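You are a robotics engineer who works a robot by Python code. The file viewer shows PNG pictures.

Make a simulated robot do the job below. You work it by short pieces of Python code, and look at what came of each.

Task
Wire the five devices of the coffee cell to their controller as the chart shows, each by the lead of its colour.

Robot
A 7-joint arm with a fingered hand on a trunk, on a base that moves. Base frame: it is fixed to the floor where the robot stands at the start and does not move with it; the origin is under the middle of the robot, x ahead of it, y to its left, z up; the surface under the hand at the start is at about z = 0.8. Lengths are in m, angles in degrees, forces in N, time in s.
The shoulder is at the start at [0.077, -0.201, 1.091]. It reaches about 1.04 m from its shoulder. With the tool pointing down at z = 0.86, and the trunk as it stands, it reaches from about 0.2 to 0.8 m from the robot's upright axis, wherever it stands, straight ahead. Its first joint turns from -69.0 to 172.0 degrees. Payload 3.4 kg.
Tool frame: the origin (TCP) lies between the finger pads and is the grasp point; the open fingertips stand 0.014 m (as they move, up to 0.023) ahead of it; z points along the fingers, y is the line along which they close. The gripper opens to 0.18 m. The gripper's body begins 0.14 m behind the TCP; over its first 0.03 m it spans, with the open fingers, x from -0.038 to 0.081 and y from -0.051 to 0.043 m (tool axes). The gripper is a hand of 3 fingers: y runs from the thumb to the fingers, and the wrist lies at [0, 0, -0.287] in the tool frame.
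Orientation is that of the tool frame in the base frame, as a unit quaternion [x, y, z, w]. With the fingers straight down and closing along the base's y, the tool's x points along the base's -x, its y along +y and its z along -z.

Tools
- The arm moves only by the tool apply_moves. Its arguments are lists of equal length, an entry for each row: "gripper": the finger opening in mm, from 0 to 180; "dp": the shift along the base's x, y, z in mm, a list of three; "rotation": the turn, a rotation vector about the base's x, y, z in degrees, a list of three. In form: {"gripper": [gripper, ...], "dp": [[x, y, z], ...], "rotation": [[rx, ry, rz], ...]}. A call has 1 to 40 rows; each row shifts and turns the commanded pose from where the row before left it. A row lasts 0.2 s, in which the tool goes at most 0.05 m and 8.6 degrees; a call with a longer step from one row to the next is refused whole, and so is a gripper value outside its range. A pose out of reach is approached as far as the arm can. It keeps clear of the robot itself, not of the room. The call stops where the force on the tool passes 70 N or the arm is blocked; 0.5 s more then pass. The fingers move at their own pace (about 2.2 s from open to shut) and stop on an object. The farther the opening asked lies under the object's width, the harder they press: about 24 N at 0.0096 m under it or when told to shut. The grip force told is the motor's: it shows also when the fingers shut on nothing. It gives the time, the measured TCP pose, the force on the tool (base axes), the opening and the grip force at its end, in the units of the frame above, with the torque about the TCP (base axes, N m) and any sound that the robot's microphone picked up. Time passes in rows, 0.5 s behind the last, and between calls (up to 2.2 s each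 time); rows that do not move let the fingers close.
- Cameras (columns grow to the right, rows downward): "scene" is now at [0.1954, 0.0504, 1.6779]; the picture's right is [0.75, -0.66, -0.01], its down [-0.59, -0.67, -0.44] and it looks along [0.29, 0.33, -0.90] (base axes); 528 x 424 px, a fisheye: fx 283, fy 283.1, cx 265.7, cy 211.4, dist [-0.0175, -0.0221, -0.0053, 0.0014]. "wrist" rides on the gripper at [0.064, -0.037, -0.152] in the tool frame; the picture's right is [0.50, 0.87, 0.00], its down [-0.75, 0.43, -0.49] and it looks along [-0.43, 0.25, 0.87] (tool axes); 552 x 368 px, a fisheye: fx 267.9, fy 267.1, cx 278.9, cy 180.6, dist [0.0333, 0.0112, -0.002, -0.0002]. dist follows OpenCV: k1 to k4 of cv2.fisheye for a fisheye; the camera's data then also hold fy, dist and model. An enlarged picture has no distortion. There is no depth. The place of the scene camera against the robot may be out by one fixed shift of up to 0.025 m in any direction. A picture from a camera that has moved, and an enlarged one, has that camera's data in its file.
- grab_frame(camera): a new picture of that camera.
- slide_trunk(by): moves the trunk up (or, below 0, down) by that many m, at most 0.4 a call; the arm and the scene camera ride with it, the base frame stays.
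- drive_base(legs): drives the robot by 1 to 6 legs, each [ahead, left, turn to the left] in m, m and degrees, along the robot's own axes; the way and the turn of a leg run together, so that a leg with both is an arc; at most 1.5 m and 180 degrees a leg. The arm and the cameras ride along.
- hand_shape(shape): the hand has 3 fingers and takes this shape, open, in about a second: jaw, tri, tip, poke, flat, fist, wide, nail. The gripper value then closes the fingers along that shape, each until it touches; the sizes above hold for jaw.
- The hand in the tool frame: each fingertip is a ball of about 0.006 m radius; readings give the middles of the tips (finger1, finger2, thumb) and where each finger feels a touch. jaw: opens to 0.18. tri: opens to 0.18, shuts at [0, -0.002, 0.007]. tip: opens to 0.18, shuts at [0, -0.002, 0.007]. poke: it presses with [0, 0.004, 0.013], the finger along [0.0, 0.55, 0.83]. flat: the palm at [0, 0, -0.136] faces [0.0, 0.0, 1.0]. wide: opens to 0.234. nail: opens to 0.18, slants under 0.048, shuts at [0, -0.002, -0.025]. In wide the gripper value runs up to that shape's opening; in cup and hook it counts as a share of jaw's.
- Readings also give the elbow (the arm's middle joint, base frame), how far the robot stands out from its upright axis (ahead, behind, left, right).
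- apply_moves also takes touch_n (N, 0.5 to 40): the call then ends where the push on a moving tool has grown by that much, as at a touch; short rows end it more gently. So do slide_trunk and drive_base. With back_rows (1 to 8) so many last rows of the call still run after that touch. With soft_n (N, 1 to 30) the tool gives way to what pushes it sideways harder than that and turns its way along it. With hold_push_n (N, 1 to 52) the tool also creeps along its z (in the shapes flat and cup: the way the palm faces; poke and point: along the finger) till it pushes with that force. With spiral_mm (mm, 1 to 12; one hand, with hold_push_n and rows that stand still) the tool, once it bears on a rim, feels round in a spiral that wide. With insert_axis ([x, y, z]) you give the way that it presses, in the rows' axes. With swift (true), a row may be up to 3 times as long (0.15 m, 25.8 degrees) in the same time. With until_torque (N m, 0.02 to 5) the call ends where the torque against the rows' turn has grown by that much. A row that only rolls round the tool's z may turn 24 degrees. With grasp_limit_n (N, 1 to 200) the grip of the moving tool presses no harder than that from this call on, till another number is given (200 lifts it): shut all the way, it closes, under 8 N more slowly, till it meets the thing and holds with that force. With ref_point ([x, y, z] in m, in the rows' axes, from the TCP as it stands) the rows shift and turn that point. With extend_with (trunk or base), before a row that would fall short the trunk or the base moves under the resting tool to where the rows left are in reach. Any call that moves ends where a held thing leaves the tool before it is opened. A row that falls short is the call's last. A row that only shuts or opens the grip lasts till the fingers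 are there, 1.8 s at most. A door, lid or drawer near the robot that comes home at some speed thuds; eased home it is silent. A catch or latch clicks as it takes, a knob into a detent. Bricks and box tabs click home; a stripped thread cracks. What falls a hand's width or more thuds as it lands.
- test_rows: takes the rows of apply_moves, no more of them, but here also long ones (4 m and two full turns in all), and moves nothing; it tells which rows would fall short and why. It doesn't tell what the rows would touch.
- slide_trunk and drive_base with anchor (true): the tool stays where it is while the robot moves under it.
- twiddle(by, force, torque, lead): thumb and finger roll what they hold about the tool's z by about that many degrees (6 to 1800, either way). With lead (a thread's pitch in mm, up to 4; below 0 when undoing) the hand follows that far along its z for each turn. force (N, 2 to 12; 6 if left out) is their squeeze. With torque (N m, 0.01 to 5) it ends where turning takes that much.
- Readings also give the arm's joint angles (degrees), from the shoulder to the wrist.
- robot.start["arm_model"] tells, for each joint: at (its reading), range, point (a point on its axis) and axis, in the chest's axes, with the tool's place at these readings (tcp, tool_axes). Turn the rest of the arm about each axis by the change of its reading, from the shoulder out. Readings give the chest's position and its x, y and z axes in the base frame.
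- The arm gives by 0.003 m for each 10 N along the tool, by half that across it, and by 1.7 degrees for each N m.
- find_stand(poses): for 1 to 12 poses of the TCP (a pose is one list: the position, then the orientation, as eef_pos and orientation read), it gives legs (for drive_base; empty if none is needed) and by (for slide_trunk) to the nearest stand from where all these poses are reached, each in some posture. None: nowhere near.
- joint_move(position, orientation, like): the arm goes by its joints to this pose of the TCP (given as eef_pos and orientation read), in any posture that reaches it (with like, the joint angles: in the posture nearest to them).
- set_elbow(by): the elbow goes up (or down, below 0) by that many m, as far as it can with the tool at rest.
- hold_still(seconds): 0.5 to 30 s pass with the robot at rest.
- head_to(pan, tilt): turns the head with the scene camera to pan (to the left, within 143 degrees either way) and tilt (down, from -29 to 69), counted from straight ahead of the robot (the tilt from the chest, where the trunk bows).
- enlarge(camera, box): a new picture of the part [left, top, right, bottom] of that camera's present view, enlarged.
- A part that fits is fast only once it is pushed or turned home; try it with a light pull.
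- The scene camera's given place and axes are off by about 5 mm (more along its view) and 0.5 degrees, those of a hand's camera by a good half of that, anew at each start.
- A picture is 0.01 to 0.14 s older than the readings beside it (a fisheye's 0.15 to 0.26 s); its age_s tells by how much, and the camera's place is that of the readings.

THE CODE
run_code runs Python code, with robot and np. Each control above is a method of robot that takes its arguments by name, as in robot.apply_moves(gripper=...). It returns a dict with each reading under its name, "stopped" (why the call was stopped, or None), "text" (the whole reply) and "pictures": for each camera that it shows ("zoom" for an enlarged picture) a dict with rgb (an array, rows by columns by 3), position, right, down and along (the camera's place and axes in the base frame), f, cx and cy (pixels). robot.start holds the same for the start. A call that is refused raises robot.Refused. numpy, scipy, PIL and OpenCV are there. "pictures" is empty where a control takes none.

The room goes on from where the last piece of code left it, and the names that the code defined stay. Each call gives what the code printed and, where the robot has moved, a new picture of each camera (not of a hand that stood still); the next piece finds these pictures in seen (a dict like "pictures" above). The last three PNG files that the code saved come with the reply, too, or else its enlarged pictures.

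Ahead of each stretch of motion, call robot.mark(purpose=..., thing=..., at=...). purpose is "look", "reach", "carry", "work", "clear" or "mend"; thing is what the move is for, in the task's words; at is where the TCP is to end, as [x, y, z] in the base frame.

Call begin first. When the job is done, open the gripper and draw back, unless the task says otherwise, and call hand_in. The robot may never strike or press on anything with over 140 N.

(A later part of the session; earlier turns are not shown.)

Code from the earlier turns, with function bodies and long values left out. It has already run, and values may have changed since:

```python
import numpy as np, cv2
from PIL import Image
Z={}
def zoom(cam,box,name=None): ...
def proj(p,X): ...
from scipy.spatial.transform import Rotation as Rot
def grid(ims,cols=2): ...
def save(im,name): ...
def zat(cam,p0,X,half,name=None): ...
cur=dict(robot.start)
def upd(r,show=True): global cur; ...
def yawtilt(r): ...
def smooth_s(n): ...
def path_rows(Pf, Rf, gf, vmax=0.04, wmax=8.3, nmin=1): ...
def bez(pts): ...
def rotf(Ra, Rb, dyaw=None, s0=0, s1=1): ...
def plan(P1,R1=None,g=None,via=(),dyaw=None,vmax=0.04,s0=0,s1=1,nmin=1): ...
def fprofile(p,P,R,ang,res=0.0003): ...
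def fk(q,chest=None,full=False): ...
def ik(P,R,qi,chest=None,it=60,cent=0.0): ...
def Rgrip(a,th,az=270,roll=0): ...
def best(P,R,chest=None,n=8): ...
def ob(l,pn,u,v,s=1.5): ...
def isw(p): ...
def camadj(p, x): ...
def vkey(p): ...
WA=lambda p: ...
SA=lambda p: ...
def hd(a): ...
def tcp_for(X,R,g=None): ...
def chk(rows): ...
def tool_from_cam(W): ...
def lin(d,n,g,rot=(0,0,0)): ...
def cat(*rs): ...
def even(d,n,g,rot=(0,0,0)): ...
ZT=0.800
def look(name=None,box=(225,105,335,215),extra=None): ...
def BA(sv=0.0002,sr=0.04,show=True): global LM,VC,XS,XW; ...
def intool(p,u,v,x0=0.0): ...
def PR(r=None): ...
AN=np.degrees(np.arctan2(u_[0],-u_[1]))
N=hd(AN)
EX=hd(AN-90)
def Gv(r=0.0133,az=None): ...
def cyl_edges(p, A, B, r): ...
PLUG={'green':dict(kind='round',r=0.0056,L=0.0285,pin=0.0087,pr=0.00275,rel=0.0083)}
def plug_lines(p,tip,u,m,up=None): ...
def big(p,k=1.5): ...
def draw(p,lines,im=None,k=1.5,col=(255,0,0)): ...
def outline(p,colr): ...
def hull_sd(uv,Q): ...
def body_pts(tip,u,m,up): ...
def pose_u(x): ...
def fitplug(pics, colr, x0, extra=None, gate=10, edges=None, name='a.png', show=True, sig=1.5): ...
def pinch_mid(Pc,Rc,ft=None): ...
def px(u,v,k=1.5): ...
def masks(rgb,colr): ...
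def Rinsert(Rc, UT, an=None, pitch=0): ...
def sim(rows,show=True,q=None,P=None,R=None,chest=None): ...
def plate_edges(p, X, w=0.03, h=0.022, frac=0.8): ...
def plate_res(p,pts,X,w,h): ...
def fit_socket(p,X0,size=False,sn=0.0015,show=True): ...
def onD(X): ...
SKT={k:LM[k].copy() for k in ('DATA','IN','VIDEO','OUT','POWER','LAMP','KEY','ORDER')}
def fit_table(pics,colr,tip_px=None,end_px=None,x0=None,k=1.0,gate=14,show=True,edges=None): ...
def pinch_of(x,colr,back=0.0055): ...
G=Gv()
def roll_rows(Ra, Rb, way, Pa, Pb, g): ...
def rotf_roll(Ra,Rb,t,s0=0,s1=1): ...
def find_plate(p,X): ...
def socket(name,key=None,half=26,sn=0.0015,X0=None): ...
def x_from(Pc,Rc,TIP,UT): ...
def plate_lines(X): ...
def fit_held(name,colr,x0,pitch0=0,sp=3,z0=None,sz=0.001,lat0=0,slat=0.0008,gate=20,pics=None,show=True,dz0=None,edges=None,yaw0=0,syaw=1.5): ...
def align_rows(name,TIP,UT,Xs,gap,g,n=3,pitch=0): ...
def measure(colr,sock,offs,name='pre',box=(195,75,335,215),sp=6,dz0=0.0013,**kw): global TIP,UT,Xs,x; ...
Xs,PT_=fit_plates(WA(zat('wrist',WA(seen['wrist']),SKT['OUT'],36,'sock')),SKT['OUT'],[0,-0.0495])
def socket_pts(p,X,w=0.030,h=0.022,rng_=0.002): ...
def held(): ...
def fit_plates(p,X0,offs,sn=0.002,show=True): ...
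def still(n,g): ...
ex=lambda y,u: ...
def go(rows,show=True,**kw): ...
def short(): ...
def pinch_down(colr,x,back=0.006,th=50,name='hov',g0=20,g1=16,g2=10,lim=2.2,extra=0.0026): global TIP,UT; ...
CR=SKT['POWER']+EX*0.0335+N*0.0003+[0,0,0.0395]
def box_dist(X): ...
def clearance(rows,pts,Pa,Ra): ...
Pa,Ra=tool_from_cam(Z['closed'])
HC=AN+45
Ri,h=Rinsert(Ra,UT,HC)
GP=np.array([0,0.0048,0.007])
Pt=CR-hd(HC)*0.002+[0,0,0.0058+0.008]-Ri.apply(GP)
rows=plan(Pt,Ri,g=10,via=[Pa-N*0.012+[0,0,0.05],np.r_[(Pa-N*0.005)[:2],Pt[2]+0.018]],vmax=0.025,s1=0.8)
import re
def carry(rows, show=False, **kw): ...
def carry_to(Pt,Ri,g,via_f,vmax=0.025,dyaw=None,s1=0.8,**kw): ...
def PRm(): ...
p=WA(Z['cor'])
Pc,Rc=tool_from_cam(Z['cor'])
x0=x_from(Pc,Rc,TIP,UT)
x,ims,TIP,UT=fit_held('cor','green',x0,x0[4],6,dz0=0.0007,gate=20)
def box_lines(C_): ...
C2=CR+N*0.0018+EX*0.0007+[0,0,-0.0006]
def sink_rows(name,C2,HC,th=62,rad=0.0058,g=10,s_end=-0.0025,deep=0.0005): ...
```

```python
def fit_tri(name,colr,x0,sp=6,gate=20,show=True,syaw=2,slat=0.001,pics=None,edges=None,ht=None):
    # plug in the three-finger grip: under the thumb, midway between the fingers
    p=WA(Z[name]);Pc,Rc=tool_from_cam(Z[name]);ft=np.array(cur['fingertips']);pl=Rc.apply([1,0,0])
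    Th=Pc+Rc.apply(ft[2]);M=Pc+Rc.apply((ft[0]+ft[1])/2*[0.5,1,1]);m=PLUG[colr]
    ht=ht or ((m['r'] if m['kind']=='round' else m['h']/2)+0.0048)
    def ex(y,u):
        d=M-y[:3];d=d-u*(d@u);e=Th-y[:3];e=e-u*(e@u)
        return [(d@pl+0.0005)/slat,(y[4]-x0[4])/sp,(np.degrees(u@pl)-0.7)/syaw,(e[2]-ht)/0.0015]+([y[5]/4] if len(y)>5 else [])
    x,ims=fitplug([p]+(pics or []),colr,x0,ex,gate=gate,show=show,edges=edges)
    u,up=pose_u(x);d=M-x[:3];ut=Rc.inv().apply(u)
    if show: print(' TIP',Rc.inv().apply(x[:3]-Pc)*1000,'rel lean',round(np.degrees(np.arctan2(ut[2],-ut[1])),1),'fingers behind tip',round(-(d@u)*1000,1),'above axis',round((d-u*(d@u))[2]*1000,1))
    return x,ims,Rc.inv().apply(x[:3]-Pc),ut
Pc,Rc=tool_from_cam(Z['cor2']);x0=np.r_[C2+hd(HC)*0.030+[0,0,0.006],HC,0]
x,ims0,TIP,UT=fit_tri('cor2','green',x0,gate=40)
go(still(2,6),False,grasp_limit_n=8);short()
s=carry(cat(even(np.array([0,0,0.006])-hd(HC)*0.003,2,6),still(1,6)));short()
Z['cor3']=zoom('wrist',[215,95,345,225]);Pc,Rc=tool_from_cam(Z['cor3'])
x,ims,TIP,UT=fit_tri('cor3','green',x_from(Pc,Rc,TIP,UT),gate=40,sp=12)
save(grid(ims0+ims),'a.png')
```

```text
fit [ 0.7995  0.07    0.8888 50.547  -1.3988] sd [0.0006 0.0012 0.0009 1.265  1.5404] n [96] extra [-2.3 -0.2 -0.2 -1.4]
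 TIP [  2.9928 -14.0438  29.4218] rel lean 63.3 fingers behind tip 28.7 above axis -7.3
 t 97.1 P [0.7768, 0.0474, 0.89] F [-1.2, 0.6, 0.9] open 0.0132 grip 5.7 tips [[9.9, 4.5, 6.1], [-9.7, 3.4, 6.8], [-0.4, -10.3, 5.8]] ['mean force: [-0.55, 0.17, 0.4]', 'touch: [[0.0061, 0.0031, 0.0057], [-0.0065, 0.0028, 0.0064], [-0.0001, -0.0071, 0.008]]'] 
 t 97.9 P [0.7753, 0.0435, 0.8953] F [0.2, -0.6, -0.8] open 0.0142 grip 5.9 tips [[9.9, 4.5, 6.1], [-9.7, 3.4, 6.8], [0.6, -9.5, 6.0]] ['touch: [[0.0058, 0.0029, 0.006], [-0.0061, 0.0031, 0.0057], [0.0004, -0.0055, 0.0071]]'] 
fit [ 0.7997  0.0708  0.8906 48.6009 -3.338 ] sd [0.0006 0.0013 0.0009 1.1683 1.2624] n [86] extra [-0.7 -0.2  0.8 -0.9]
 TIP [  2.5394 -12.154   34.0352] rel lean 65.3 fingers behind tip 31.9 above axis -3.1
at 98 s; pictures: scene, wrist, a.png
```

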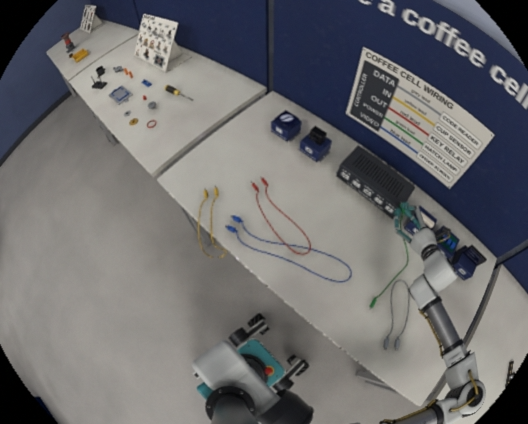

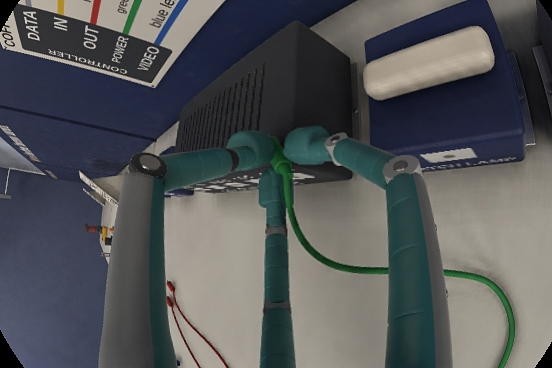

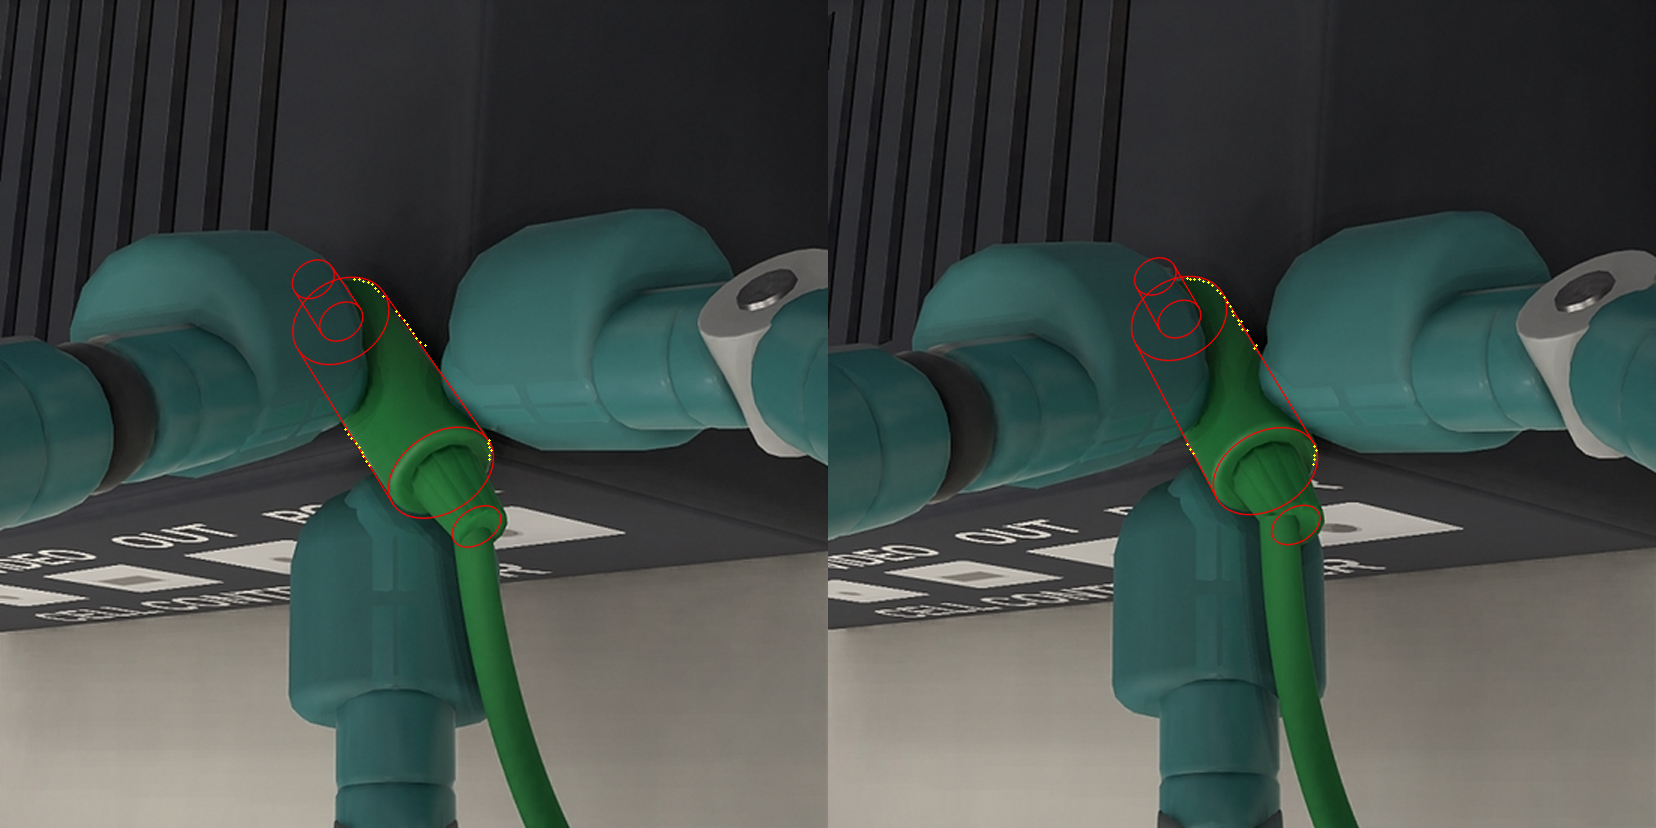

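```python
def outline(p,colr,held_=False):
    pl,fg=masks(p['rgb'],colr)
    cs,_=cv2.findContours(pl.astype(np.uint8),cv2.RETR_LIST,cv2.CHAIN_APPROX_NONE)
    cs=[c[:,0] for c in cs if len(c)>20]
    if not cs: return np.zeros((0,2))
    P=np.concatenate(cs);near=cv2.dilate(fg.astype(np.uint8),np.ones((7,7),np.uint8))>0
    H,W=pl.shape;nr=near[P[:,1],P[:,0]]
    if held_:   # the second finger and the first finger's pad lie behind the plug's rear part
        Pc,Rc=tool_from_cam(p);vt=proj(p,Pc+Rc.apply([0,-0.001,0.007]))[1]
        nr=nr&(P[:,1]<vt+0.006*p['f']/0.17)
    ok=(~nr)&(P[:,0]>1)&(P[:,1]>1)&(P[:,0]<W-2)&(P[:,1]<H-2)
    return P[ok].astype(float)
def measure3(colr,sock,offs,name='pre',box=(205,85,335,215),sp=8,gate=25,**kw):
    global TIP,UT,Xs,x
    Z[name]=zoom('wrist',box);Pc,Rc=tool_from_cam(Z[name]);p=WA(Z[name]);x0=x_from(Pc,Rc,TIP,UT)
    x,ims,TIP,UT=fit_tri(name,colr,x0,sp,gate,edges=[outline(p,colr,True)],**kw)
    pw=WA(zoom('wrist',[170,80,340,250])) if len(offs)>1 else p
    Xs,PT_=fit_plates(pw,SKT[sock],offs)
    im=ims[0]
    for o in offs: im=draw(p,plate_lines(Xs+EX*o),im,col=(0,120,255))
    d=Xs-x[:3];print('to go: fwd,right,up',np.round([d@N*1000,d@EX*1000,d[2]*1000],2),'yaw err',round(x[3]-AN,1),'pitch',round(x[4],1))
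    save(im,'a.png');return d
x,ims,TIP,UT=fit_tri('cor3','green',x,gate=20,sp=12,edges=[outline(WA(Z['cor3']),'green',True)]);save(ims[0],'b.png')
Pa,Ra=PRm();Ri,h=Rinsert(Ra,UT);Pt=SKT['POWER']-N*0.012-Ri.apply(TIP)
vf=lambda Pa:[Pa-N*0.055+[0,0,0.012],Pt+[0,0,0.045]-N*0.012]
rows=path_rows(bez([Pa,*vf(Pa),Pt]),rotf(Ra,Ri,None,0,0.6),lambda s:6,0.02)
cl=clearance(rows,np.r_[[TIP,TIP-UT*0.009],cur['fingertips']],Pa,Ra);print(cl.min(0),len(cl))
robot.mark(purpose='carry',thing='green lead plug to controller POWER',at=list(Pt))
if cl[:,0].min()>4 and cl[:,1].min()>7:
    s=carry_to(Pt,Ri,6,vf,0.02,s1=0.6)
    d=measure3('green','POWER',[0,-0.0495])
```

```text
fit [ 0.7997  0.071   0.8904 48.7698 -3.4707] sd [0.0005 0.0012 0.0009 0.9148 1.1348] n [115] extra [-0.7 -0.   0.7 -0.8]
 TIP [  2.418  -12.0832  34.3012] rel lean 65.5 fingers behind tip 32.1 above axis -3.0
[ 9.9 10.5 14.6 15.9 21. ] 11
 t 100.4 P [0.7271, 0.0823, 0.8466] F [-0.5, -0.6, -0.2] open 0.0132 grip 5.3 tips [[9.9, 4.5, 6.1], [-10.1, 2.6, 6.3], [0.6, -9.5, 6.0]] ['touch: [[0.0062, 0.003, 0.0063], [-0.0062, 0.002, 0.0057], [0.0003, -0.0061, 0.0078]]'] 
fit [ 0.7631  0.0856  0.8393  6.8374 -5.081 ] sd [0.0012 0.0006 0.0008 0.8222 0.9907] n [114] extra [-0.9 -0.7  0.2 -0.6]
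 TIP [ 1.9034 -9.4045 35.3737] rel lean 70.8 fingers behind tip 31.8 above axis -2.6
socket [0.7759 0.0849 0.8397] n 0.7805 spacing 1.0002 rot [-0.08 -0.07 -0.17] pts [[15, 0, 12, 11], [0, 15, 4, 12]] med mm 0.01
to go: fwd,right,up [12.59  2.02  0.41] yaw err 1.1 pitch -5.1
at 100 s; pictures: scene, wrist, b.png, a.png
```

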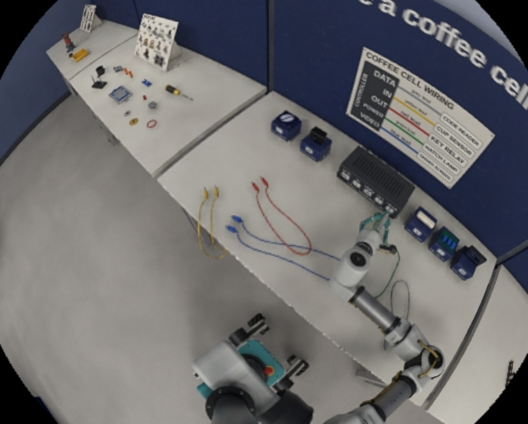

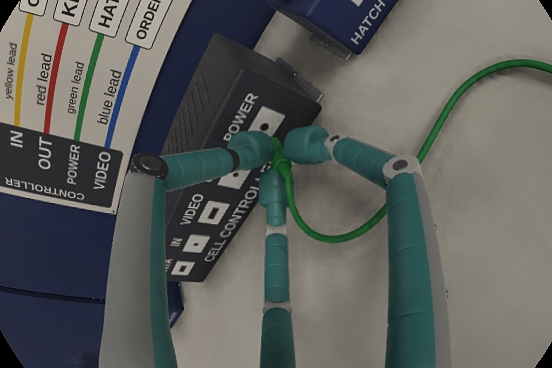

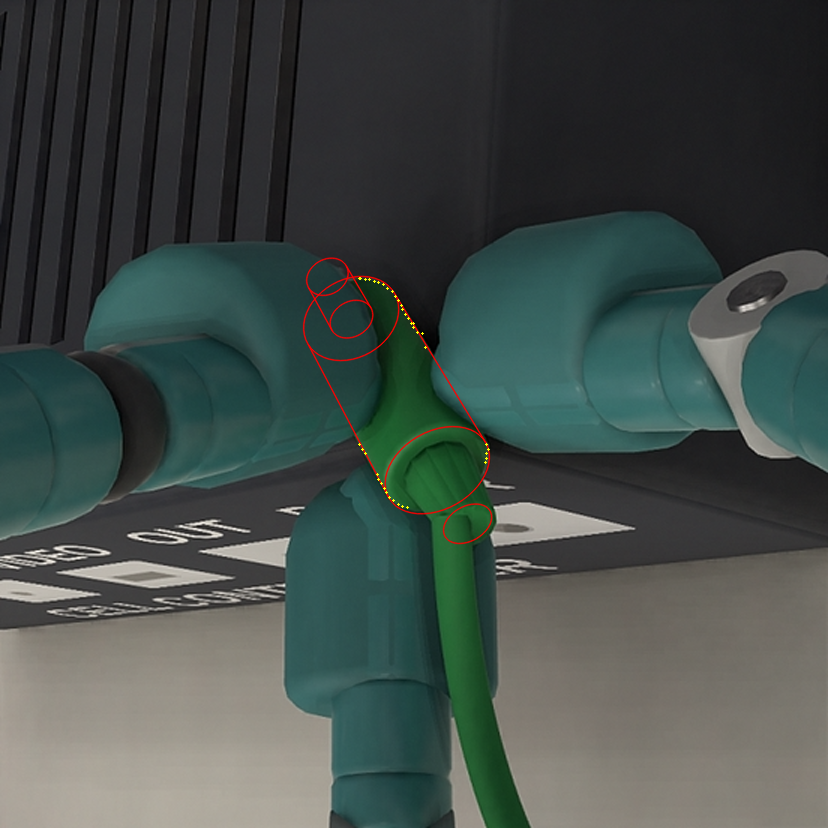

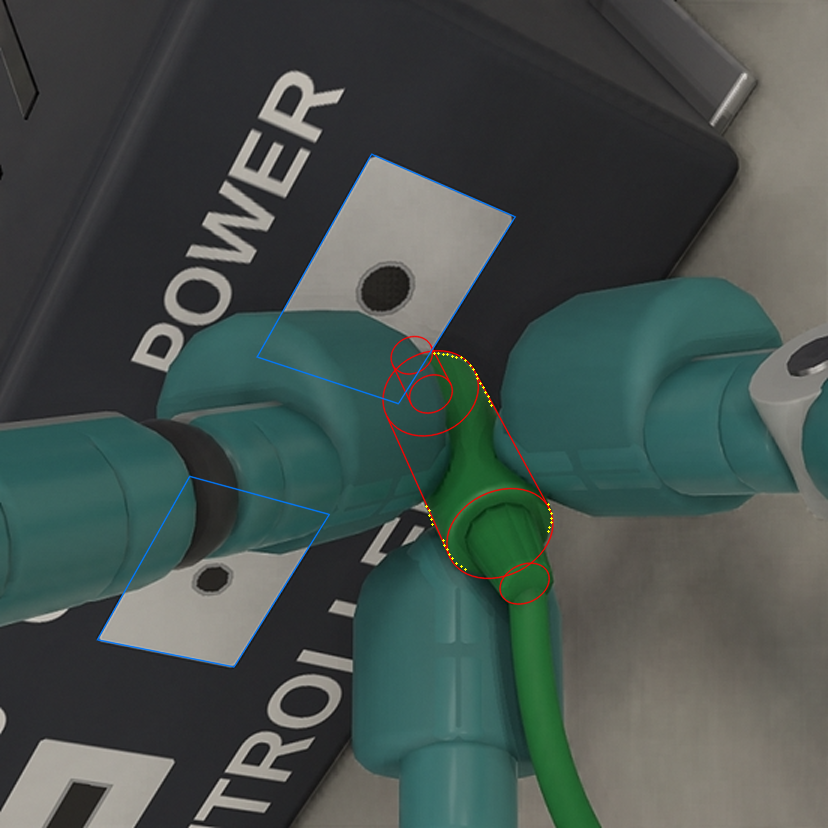

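```python
robot.mark(purpose='work',thing='plug the green lead into controller POWER',at=list(Pt+N*0.021))
go(cat(align_rows('pre',TIP,UT,Xs+[0,0,0.0006],0.004,6,n=2,pitch=1.5),still(1,6)),False);short()
d=measure3('green','POWER',[0,-0.0495],name='pre2');Image.open('a.png').save('b.png')
if held() and abs(d@EX)<0.0025 and abs(d[2])<0.0025:
    dd=d-N*(d@N)+[0,0,0.0003]
    go(cat(even(dd+N*(d@N-0.0025),1,6),even(N*0.012,4,6),still(2,6)),False,touch_n=4);short()
    d=measure3('green','POWER',[0,-0.0495],name='pre3')
```

```text
t 101.3 P [0.7361, 0.0819, 0.8418] F [0.5, 1.0, 0.6] open 0.0132 grip 5.4 tips [[9.9, 4.5, 6.1], [-10.1, 2.6, 6.3], [0.6, -9.5, 6.0]] ['touch: [[0.0066, 0.0033, 0.0053], [-0.0055, 0.0013, 0.0061], [0.0001, -0.0059, 0.0085]]'] 
fit [0.7729 0.0838 0.8394 6.311  0.2234] sd [0.0015 0.0006 0.0007 0.907  1.0333] n [107] extra [-1.3 -0.1 -0.1 -0.8]
 TIP [ 2.0358 -9.0011 34.6793] rel lean 71.9 fingers behind tip 31.0 above axis -3.1
socket [0.7773 0.085  0.8413] n 0.782 spacing 1.0006 rot [-0.12  0.31 -0.23] pts [[15, 0, 8, 7], [6, 15, 11, 15]] med mm 0.008
to go: fwd,right,up [ 4.53 -0.73  1.94] yaw err 0.5 pitch 0.2
 t 102.9 P [0.7441, 0.0837, 0.8428] F [0.2, -0.7, -0.3] open 0.0132 grip 8.2 tips [[8.7, 4.1, 6.6], [-10.1, 2.6, 6.3], [0.6, -9.5, 6.0]] ['touch: [[0.0062, 0.0035, 0.0057], [-0.0053, 0.002, 0.0059], [0.0, -0.006, 0.0065]]'] stopped in row 6: the force on the tool changed by as much as was asked; the commanded pose now lies on the row's line, as far along as the tool got
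fit [0.7807 0.0869 0.8406 6.1347 0.9021] sd [0.0013 0.0006 0.0007 0.8234 0.9576] n [93] extra [-0.9  0.1  0.  -0.4]
 TIP [ 1.4597 -9.023  35.7777] rel lean 71.2 fingers behind tip 31.8 above axis -2.3
socket [0.7752 0.0854 0.8415] n 0.7799 spacing 1.0001 rot [-0.01 -0.06 -0.08] pts [[15, 0, 5, 0], [15, 15, 15, 14]] med mm 0.007
to go: fwd,right,up [-5.62  0.95  0.93] yaw err 0.4 pitch 0.9
at 103 s; pictures: scene, wrist, b.png, a.png
```

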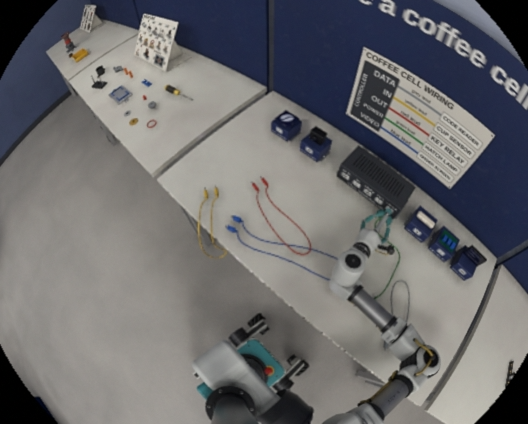

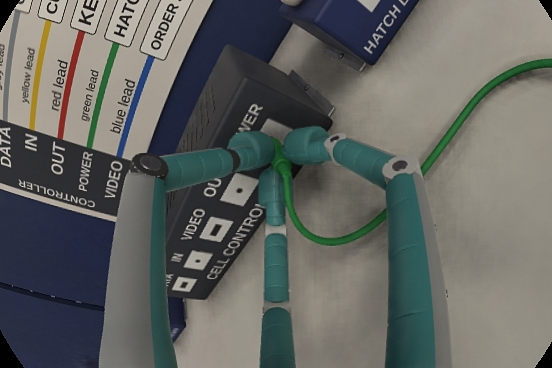

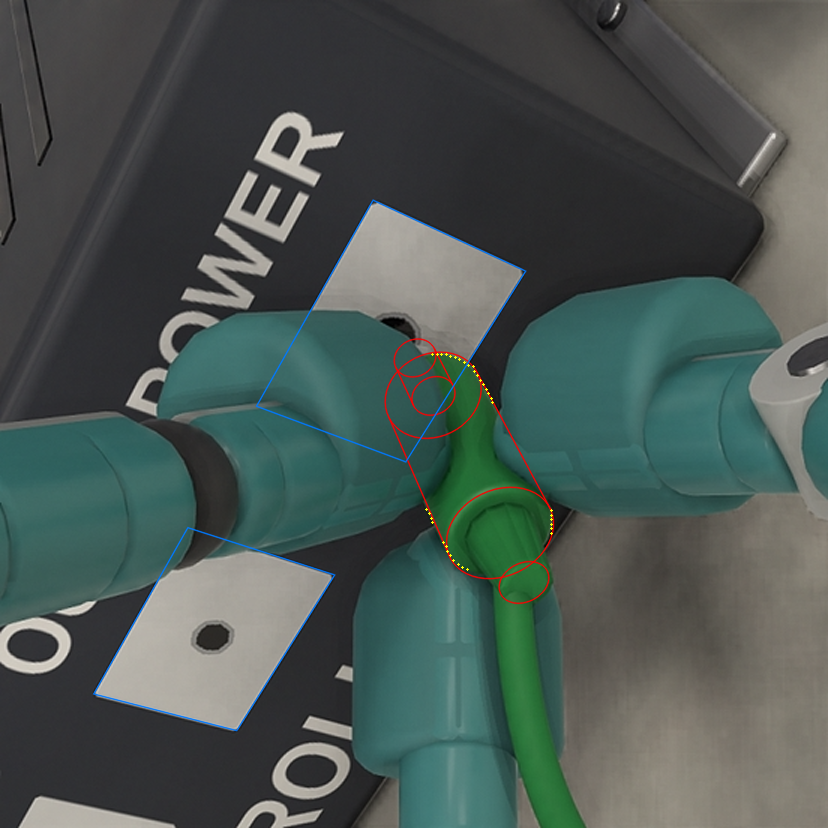

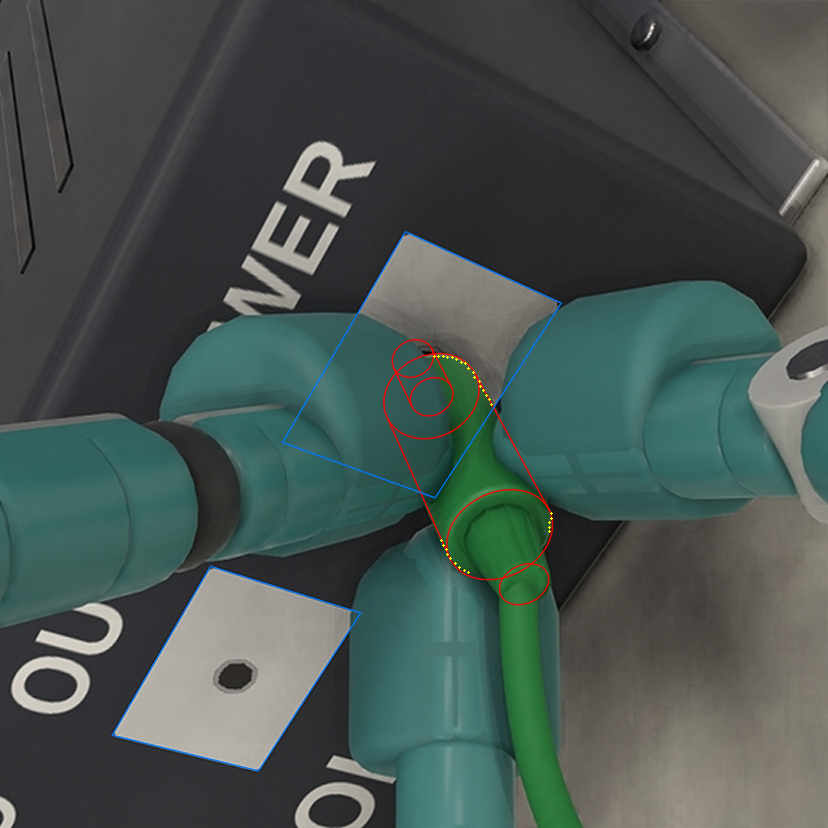

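```python
p=zoom('wrist',[205,85,335,215],'now');save(p['rgb'],'a.png')
```

```text
at 103 s; pictures: a.png
```

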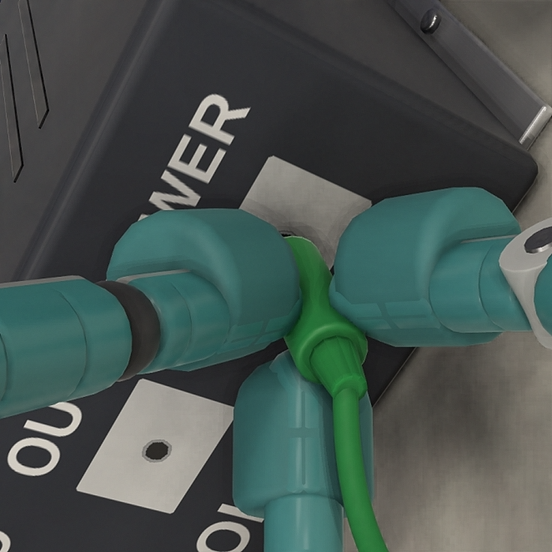

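```python
robot.mark(purpose="work",thing="green plug into POWER",at=list(np.array(cur['eef_pos'])+N*0.006))
go(cat(still(1,2),even(N*0.008,8,2)),False,grasp_limit_n=14,touch_n=11);print(cur['text'])
d=measure3('green','POWER',[0,-0.0495],name='in1')
```

```text
clock: 105.0
eef_pos: [0.7475, 0.0843, 0.8423]
orientation: [0.607, -0.535, 0.39, -0.439]
ft_force: [-9.5, -1.4, 1.3]
moment: [-0.02, -0.04, -0.06]
opening: 0.0136
grasp_force: 13.6
shape: tip
fingertips: [[0.0099, 0.0045, 0.0057], [-0.0089, 0.0042, 0.0054], [0.0002, -0.0087, 0.0049]]
touch: [[0.0058, 0.0031, 0.0056], [-0.0059, 0.0031, 0.0047], [-0.0002, -0.0044, 0.0059]]
joint angles: [78.4, 20.1, -99.0, 105.0, -8.7, -79.4, -83.3]
elbow: [0.4159, -0.3015, 0.9456]
joints allow a turn about the tool's z of: [330.0, -130.0]
trunk travel left (down, up): [-0.201, 0.341]
robot x, y, heading: [0.0006, 0.0027, -0.2]
stands out: [0.765, 0.256, 0.237, 0.37]
chest position: [0.059, -0.003, 1.0953]
chest axes: [[0.9814, 0.0005, -0.1918], [0.0, 1.0, 0.0028], [0.1918, -0.0027, 0.9814]]
head pan, tilt: [48.8, 63.9]
fit [0.7828 0.0878 0.8397 5.6441 1.8414] sd [0.0013 0.0005 0.0007 0.8385 1.0117] n [95] extra [-0.7  0.1  0.3 -0.6]
 TIP [ 2.1454 -8.6182 33.2379] rel lean 70.2 fingers behind tip 30.5 above axis -2.8
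socket [0.7773 0.0865 0.8403] n 0.7821 spacing 0.9999 rot [ 0.03 -0.09 -0.07] pts [[15, 0, 5, 0], [14, 15, 15, 14]] med mm 0.009
to go: fwd,right,up [-5.55  0.7   0.57] yaw err -0.1 pitch 1.8
at 105 s; pictures: scene, wrist, a.png
```

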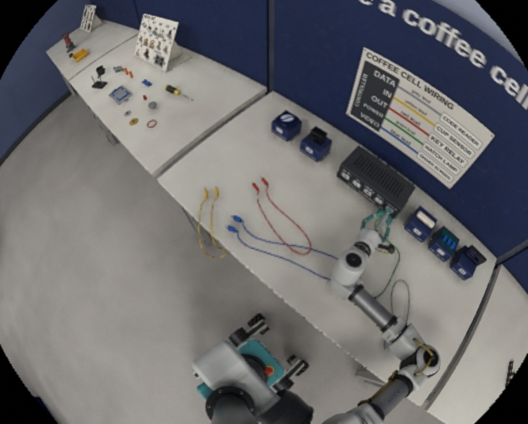

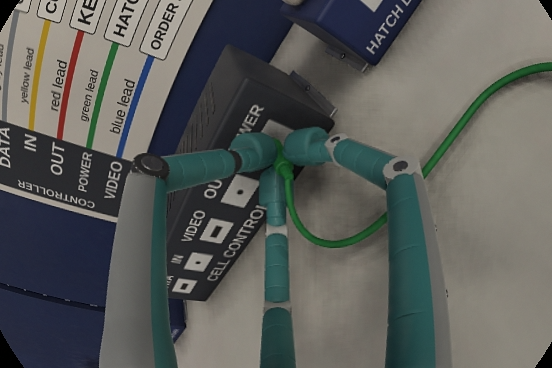

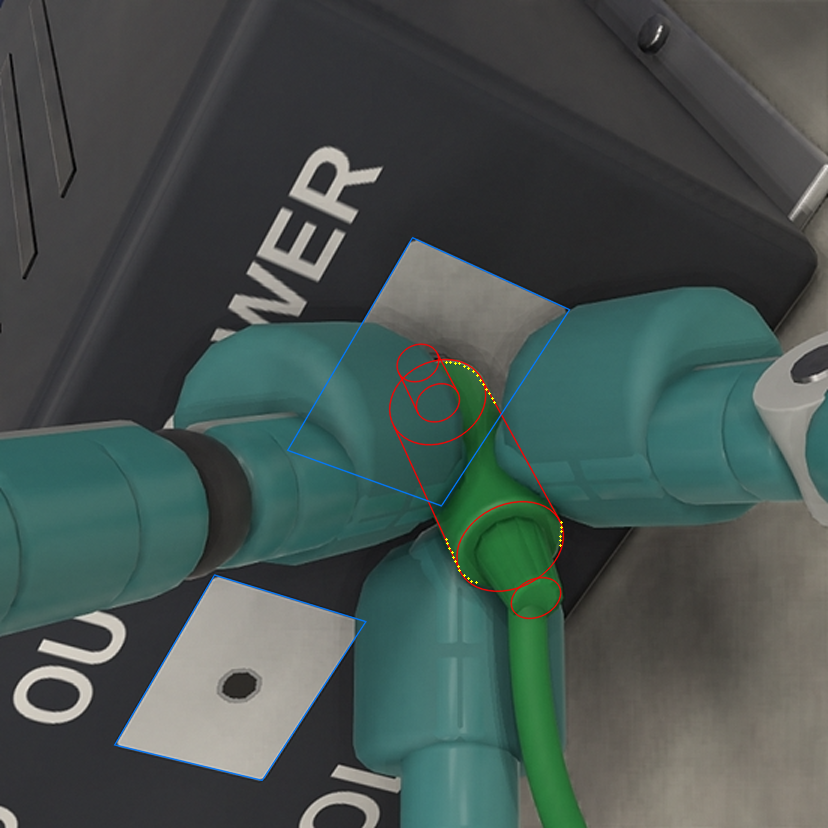

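```python
a=zoom('wrist',[255,125,300,170]);
s0=SA(seen['scene']);b=zat('scene',s0,SKT['POWER'],22)
g=lambda im,gm:(255*(im/255.)**gm).astype(np.uint8)
save(cv2.resize(a['rgb'],None,fx=1.5,fy=1.5,interpolation=cv2.INTER_CUBIC),'a.png')
save(cv2.resize(g(b['rgb'],0.7),None,fx=1.5,fy=1.5,interpolation=cv2.INTER_CUBIC),'b.png')
print([k for k in cur.keys()])
```

```text
['stopped', 'text', 'clock', 'eef_pos', 'orientation', 'ft_force', 'moment', 'opening', 'grasp_force', 'shape', 'fingertips', 'touch', 'joint angles', 'elbow', "joints allow a turn about the tool's z of", 'trunk travel left (down, up)', 'robot x, y, heading', 'stands out', 'chest position', 'chest axes', 'head pan, tilt', 'pictures']
at 105 s; pictures: a.png, b.png
```

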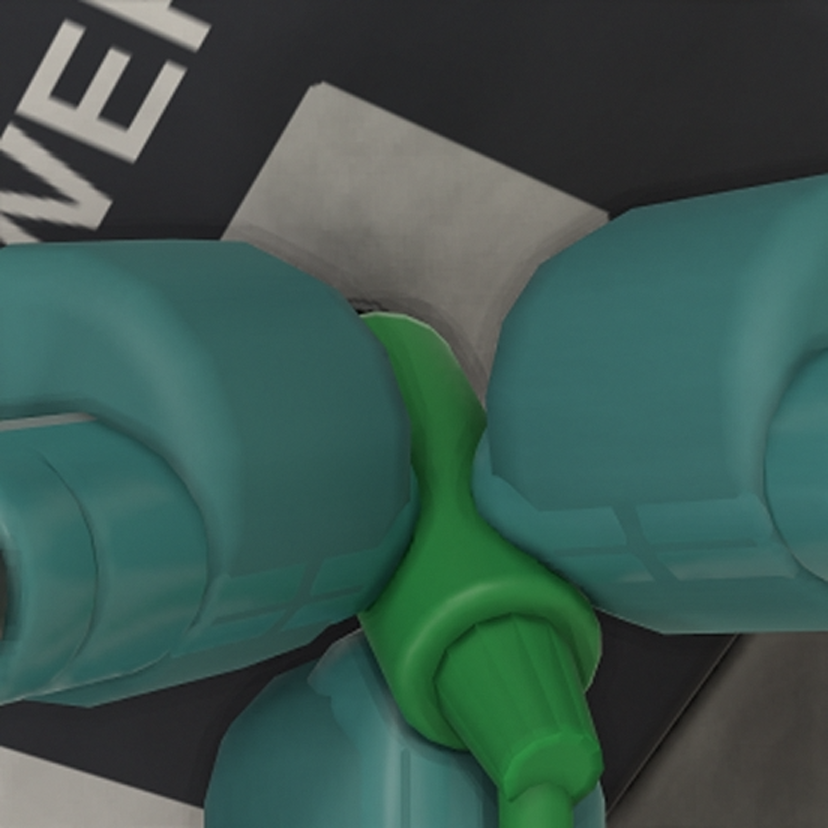

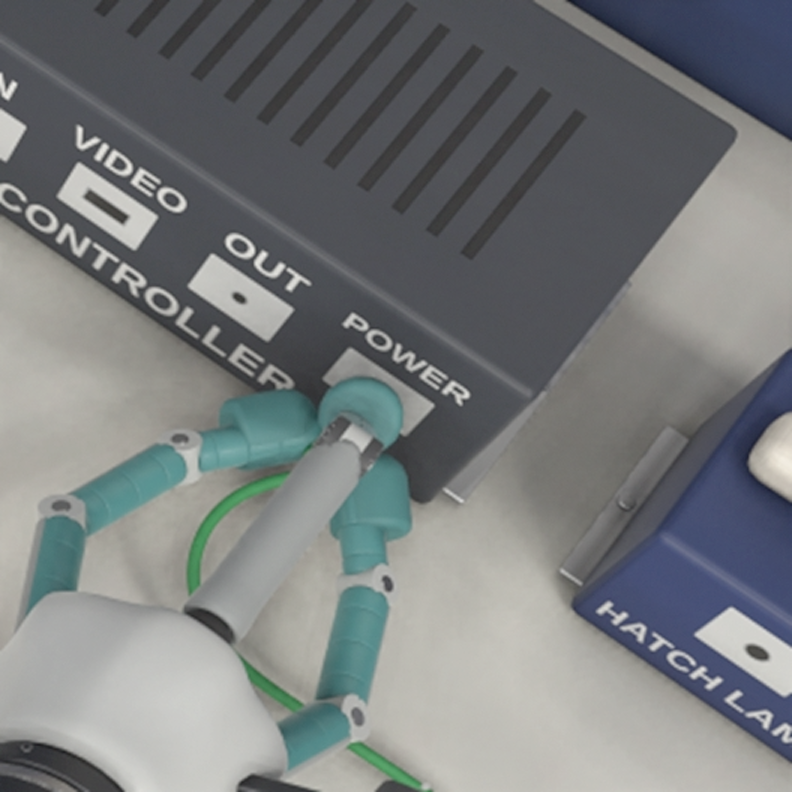

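```python
robot.mark(purpose="work",thing="green plug into POWER",at=list(np.array(cur['eef_pos'])+N*0.003))
go(cat(even(N*0.006,6,0),still(2,0)),False,grasp_limit_n=18,touch_n=10);print(cur['text'])
d=measure3('green','POWER',[0,-0.0495],name='in2')
a=zoom('wrist',[255,125,300,170]);save(cv2.resize(a['rgb'],None,fx=1.5,fy=1.5,interpolation=cv2.INTER_CUBIC),'b.png')
```

```text
clock: 106.8
eef_pos: [0.7526, 0.0841, 0.8437]
orientation: [0.607, -0.535, 0.39, -0.439]
ft_force: [-12.3, -2.1, 2.2]
mean force: [-11.9, -1.95, 1.37]
moment: [0.01, 0.0, -0.02]
opening: 0.0138
grasp_force: 17.7
shape: tip
fingertips: [[0.0099, 0.0045, 0.0057], [-0.0098, 0.0039, 0.0051], [-0.0006, -0.0066, 0.0053]]
touch: [[0.0063, 0.0045, 0.0047], [-0.0052, 0.0047, 0.0051], [-0.0007, -0.0048, 0.0062]]
joint angles: [78.6, 19.9, -98.8, 104.1, -8.3, -78.6, -83.4]
elbow: [0.417, -0.3017, 0.9451]
joints allow a turn about the tool's z of: [330.0, -130.0]
trunk travel left (down, up): [-0.201, 0.341]
robot x, y, heading: [0.0007, 0.0027, -0.2]
stands out: [0.769, 0.256, 0.237, 0.369]
chest position: [0.0586, -0.0032, 1.0953]
chest axes: [[0.9815, 0.0005, -0.1914], [0.0, 1.0, 0.003], [0.1914, -0.0029, 0.9815]]
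head pan, tilt: [48.8, 63.9]
heard: snap
fit [0.786  0.0871 0.8405 4.8965 3.8148] sd [0.0015 0.0006 0.0008 1.0218 1.211 ] n [98] extra [-1.   0.3  0.7 -1.2]
 TIP [ 2.6994 -8.326  33.1148] rel lean 68.1 fingers behind tip 30.5 above axis -1.3
socket [0.7751 0.0852 0.8409] n 0.7798 spacing 1.0 rot [-0.05 -0.13 -0.08] pts [[12, 0, 4, 0], [13, 15, 15, 12]] med mm 0.006
to go: fwd,right,up [-11.03   0.76   0.39] yaw err -0.9 pitch 3.8
at 107 s; pictures: scene, wrist, a.png, b.png
```

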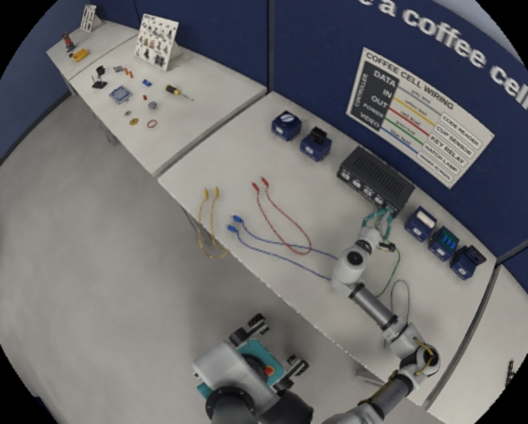

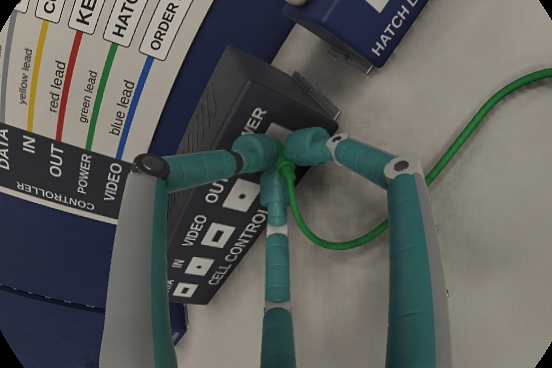

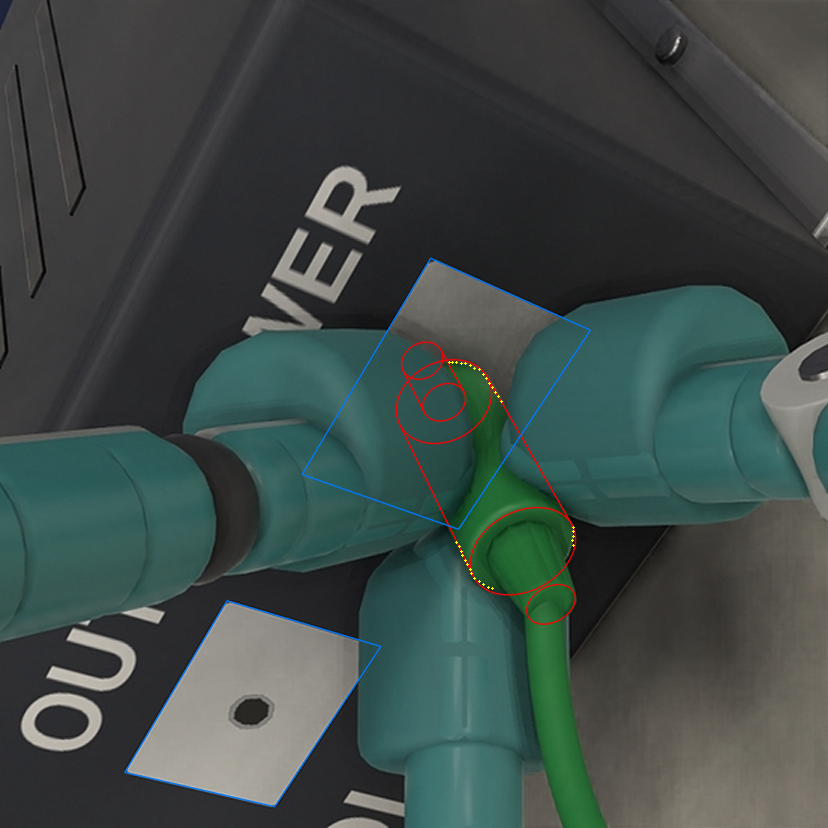

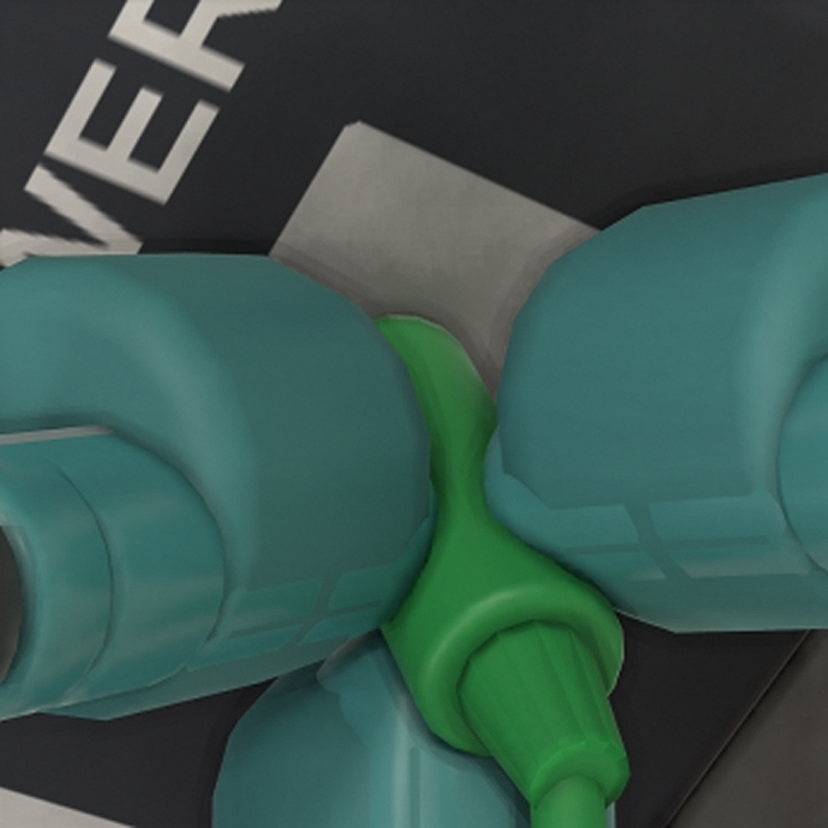

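```python
robot.mark(purpose="work",thing="light pull on the green plug in POWER",at=list(np.array(cur['eef_pos'])-N*0.002))
go(cat(even(-N*0.006,3,0),still(2,0)),False);short()
a=zoom('wrist',[255,125,300,170]);save(cv2.resize(a['rgb'],None,fx=1.5,fy=1.5,interpolation=cv2.INTER_CUBIC),'b.png')
s0=SA(robot.grab_frame(camera='scene')['pictures']['scene'])
b=zat('scene',s0,[0.49,-0.09,0.805],44,'g2s');save(cv2.resize(b['rgb'],None,fx=1.5,fy=1.5,interpolation=cv2.INTER_CUBIC),'a.png')
```

```text
t 107.9 P [0.7518, 0.0851, 0.842] F [-1.7, 0.3, 2.0] open 0.0135 grip 18.2 tips [[9.3, 3.9, 5.6], [-9.8, 3.9, 5.1], [-0.6, -6.6, 5.3]] ['mean force: [-2.67, 0.27, 2.15]', 'touch: [[0.0061, 0.004, 0.0043], [-0.0046, 0.0035, 0.0049], [-0.001, -0.0038, 0.0054]]']
at 108 s; pictures: scene, wrist, b.png, a.png
```

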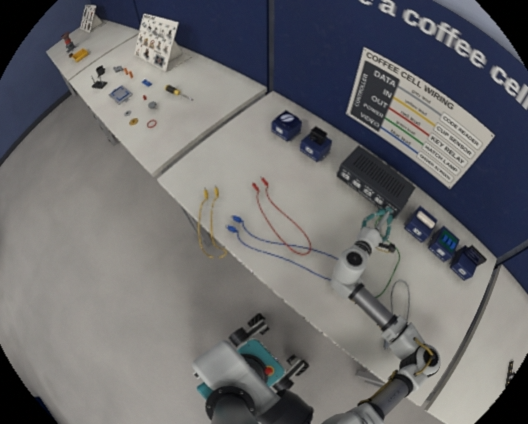

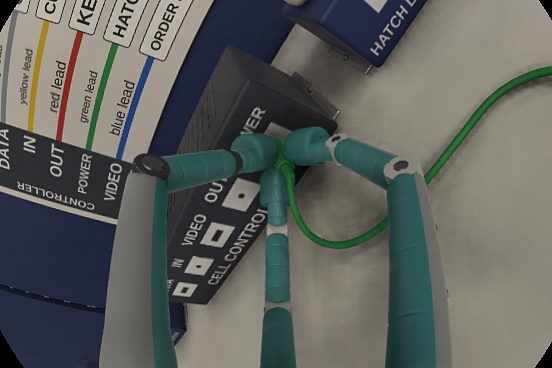

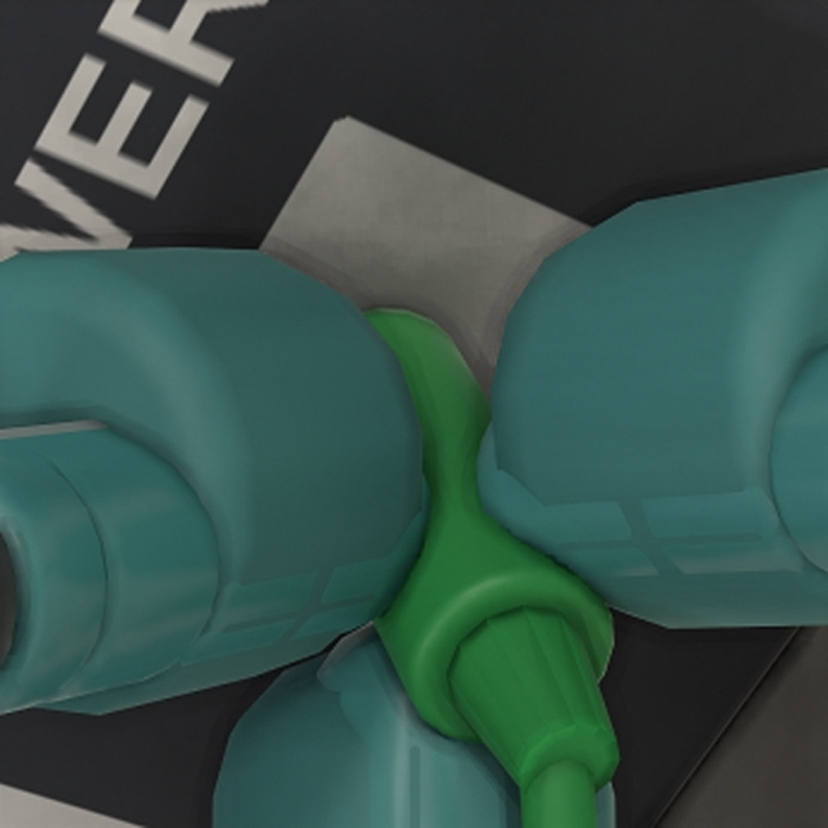

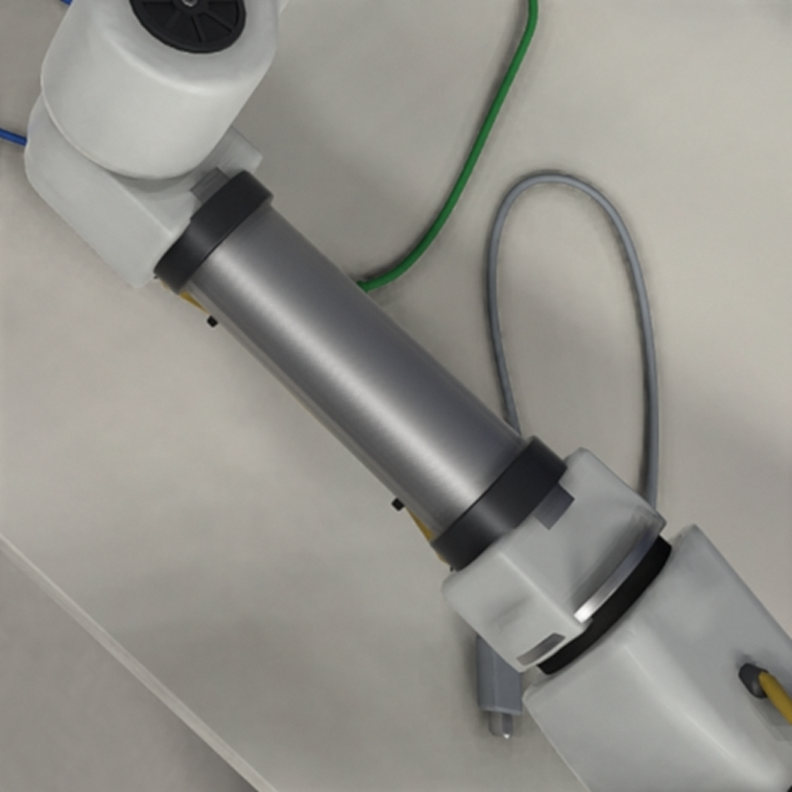

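```python
go(cat(even(-N*0.0035,2,0),still(2,0)),False);short()
a=zoom('wrist',[255,125,300,170]);save(cv2.resize(a['rgb'],None,fx=1.,fy=1.,interpolation=cv2.INTER_CUBIC),'b.png')
print(G,GP)
```

```text
t 109.0 P [0.75, 0.0826, 0.8429] F [2.7, 2.9, 1.4] open 0.0135 grip 17.4 tips [[9.3, 3.9, 5.6], [-9.8, 3.9, 5.1], [-0.6, -8.4, 4.8]] ['mean force: [3.3, 2.06, 1.17]', 'touch: [[0.0053, 0.0034, 0.0053], [-0.0048, 0.0024, 0.0053], [0.0003, -0.0033, 0.0055]]'] 
[0.     0.0066 0.0078] [0.     0.0048 0.007 ]
at 109 s; pictures: scene, wrist, b.png
```

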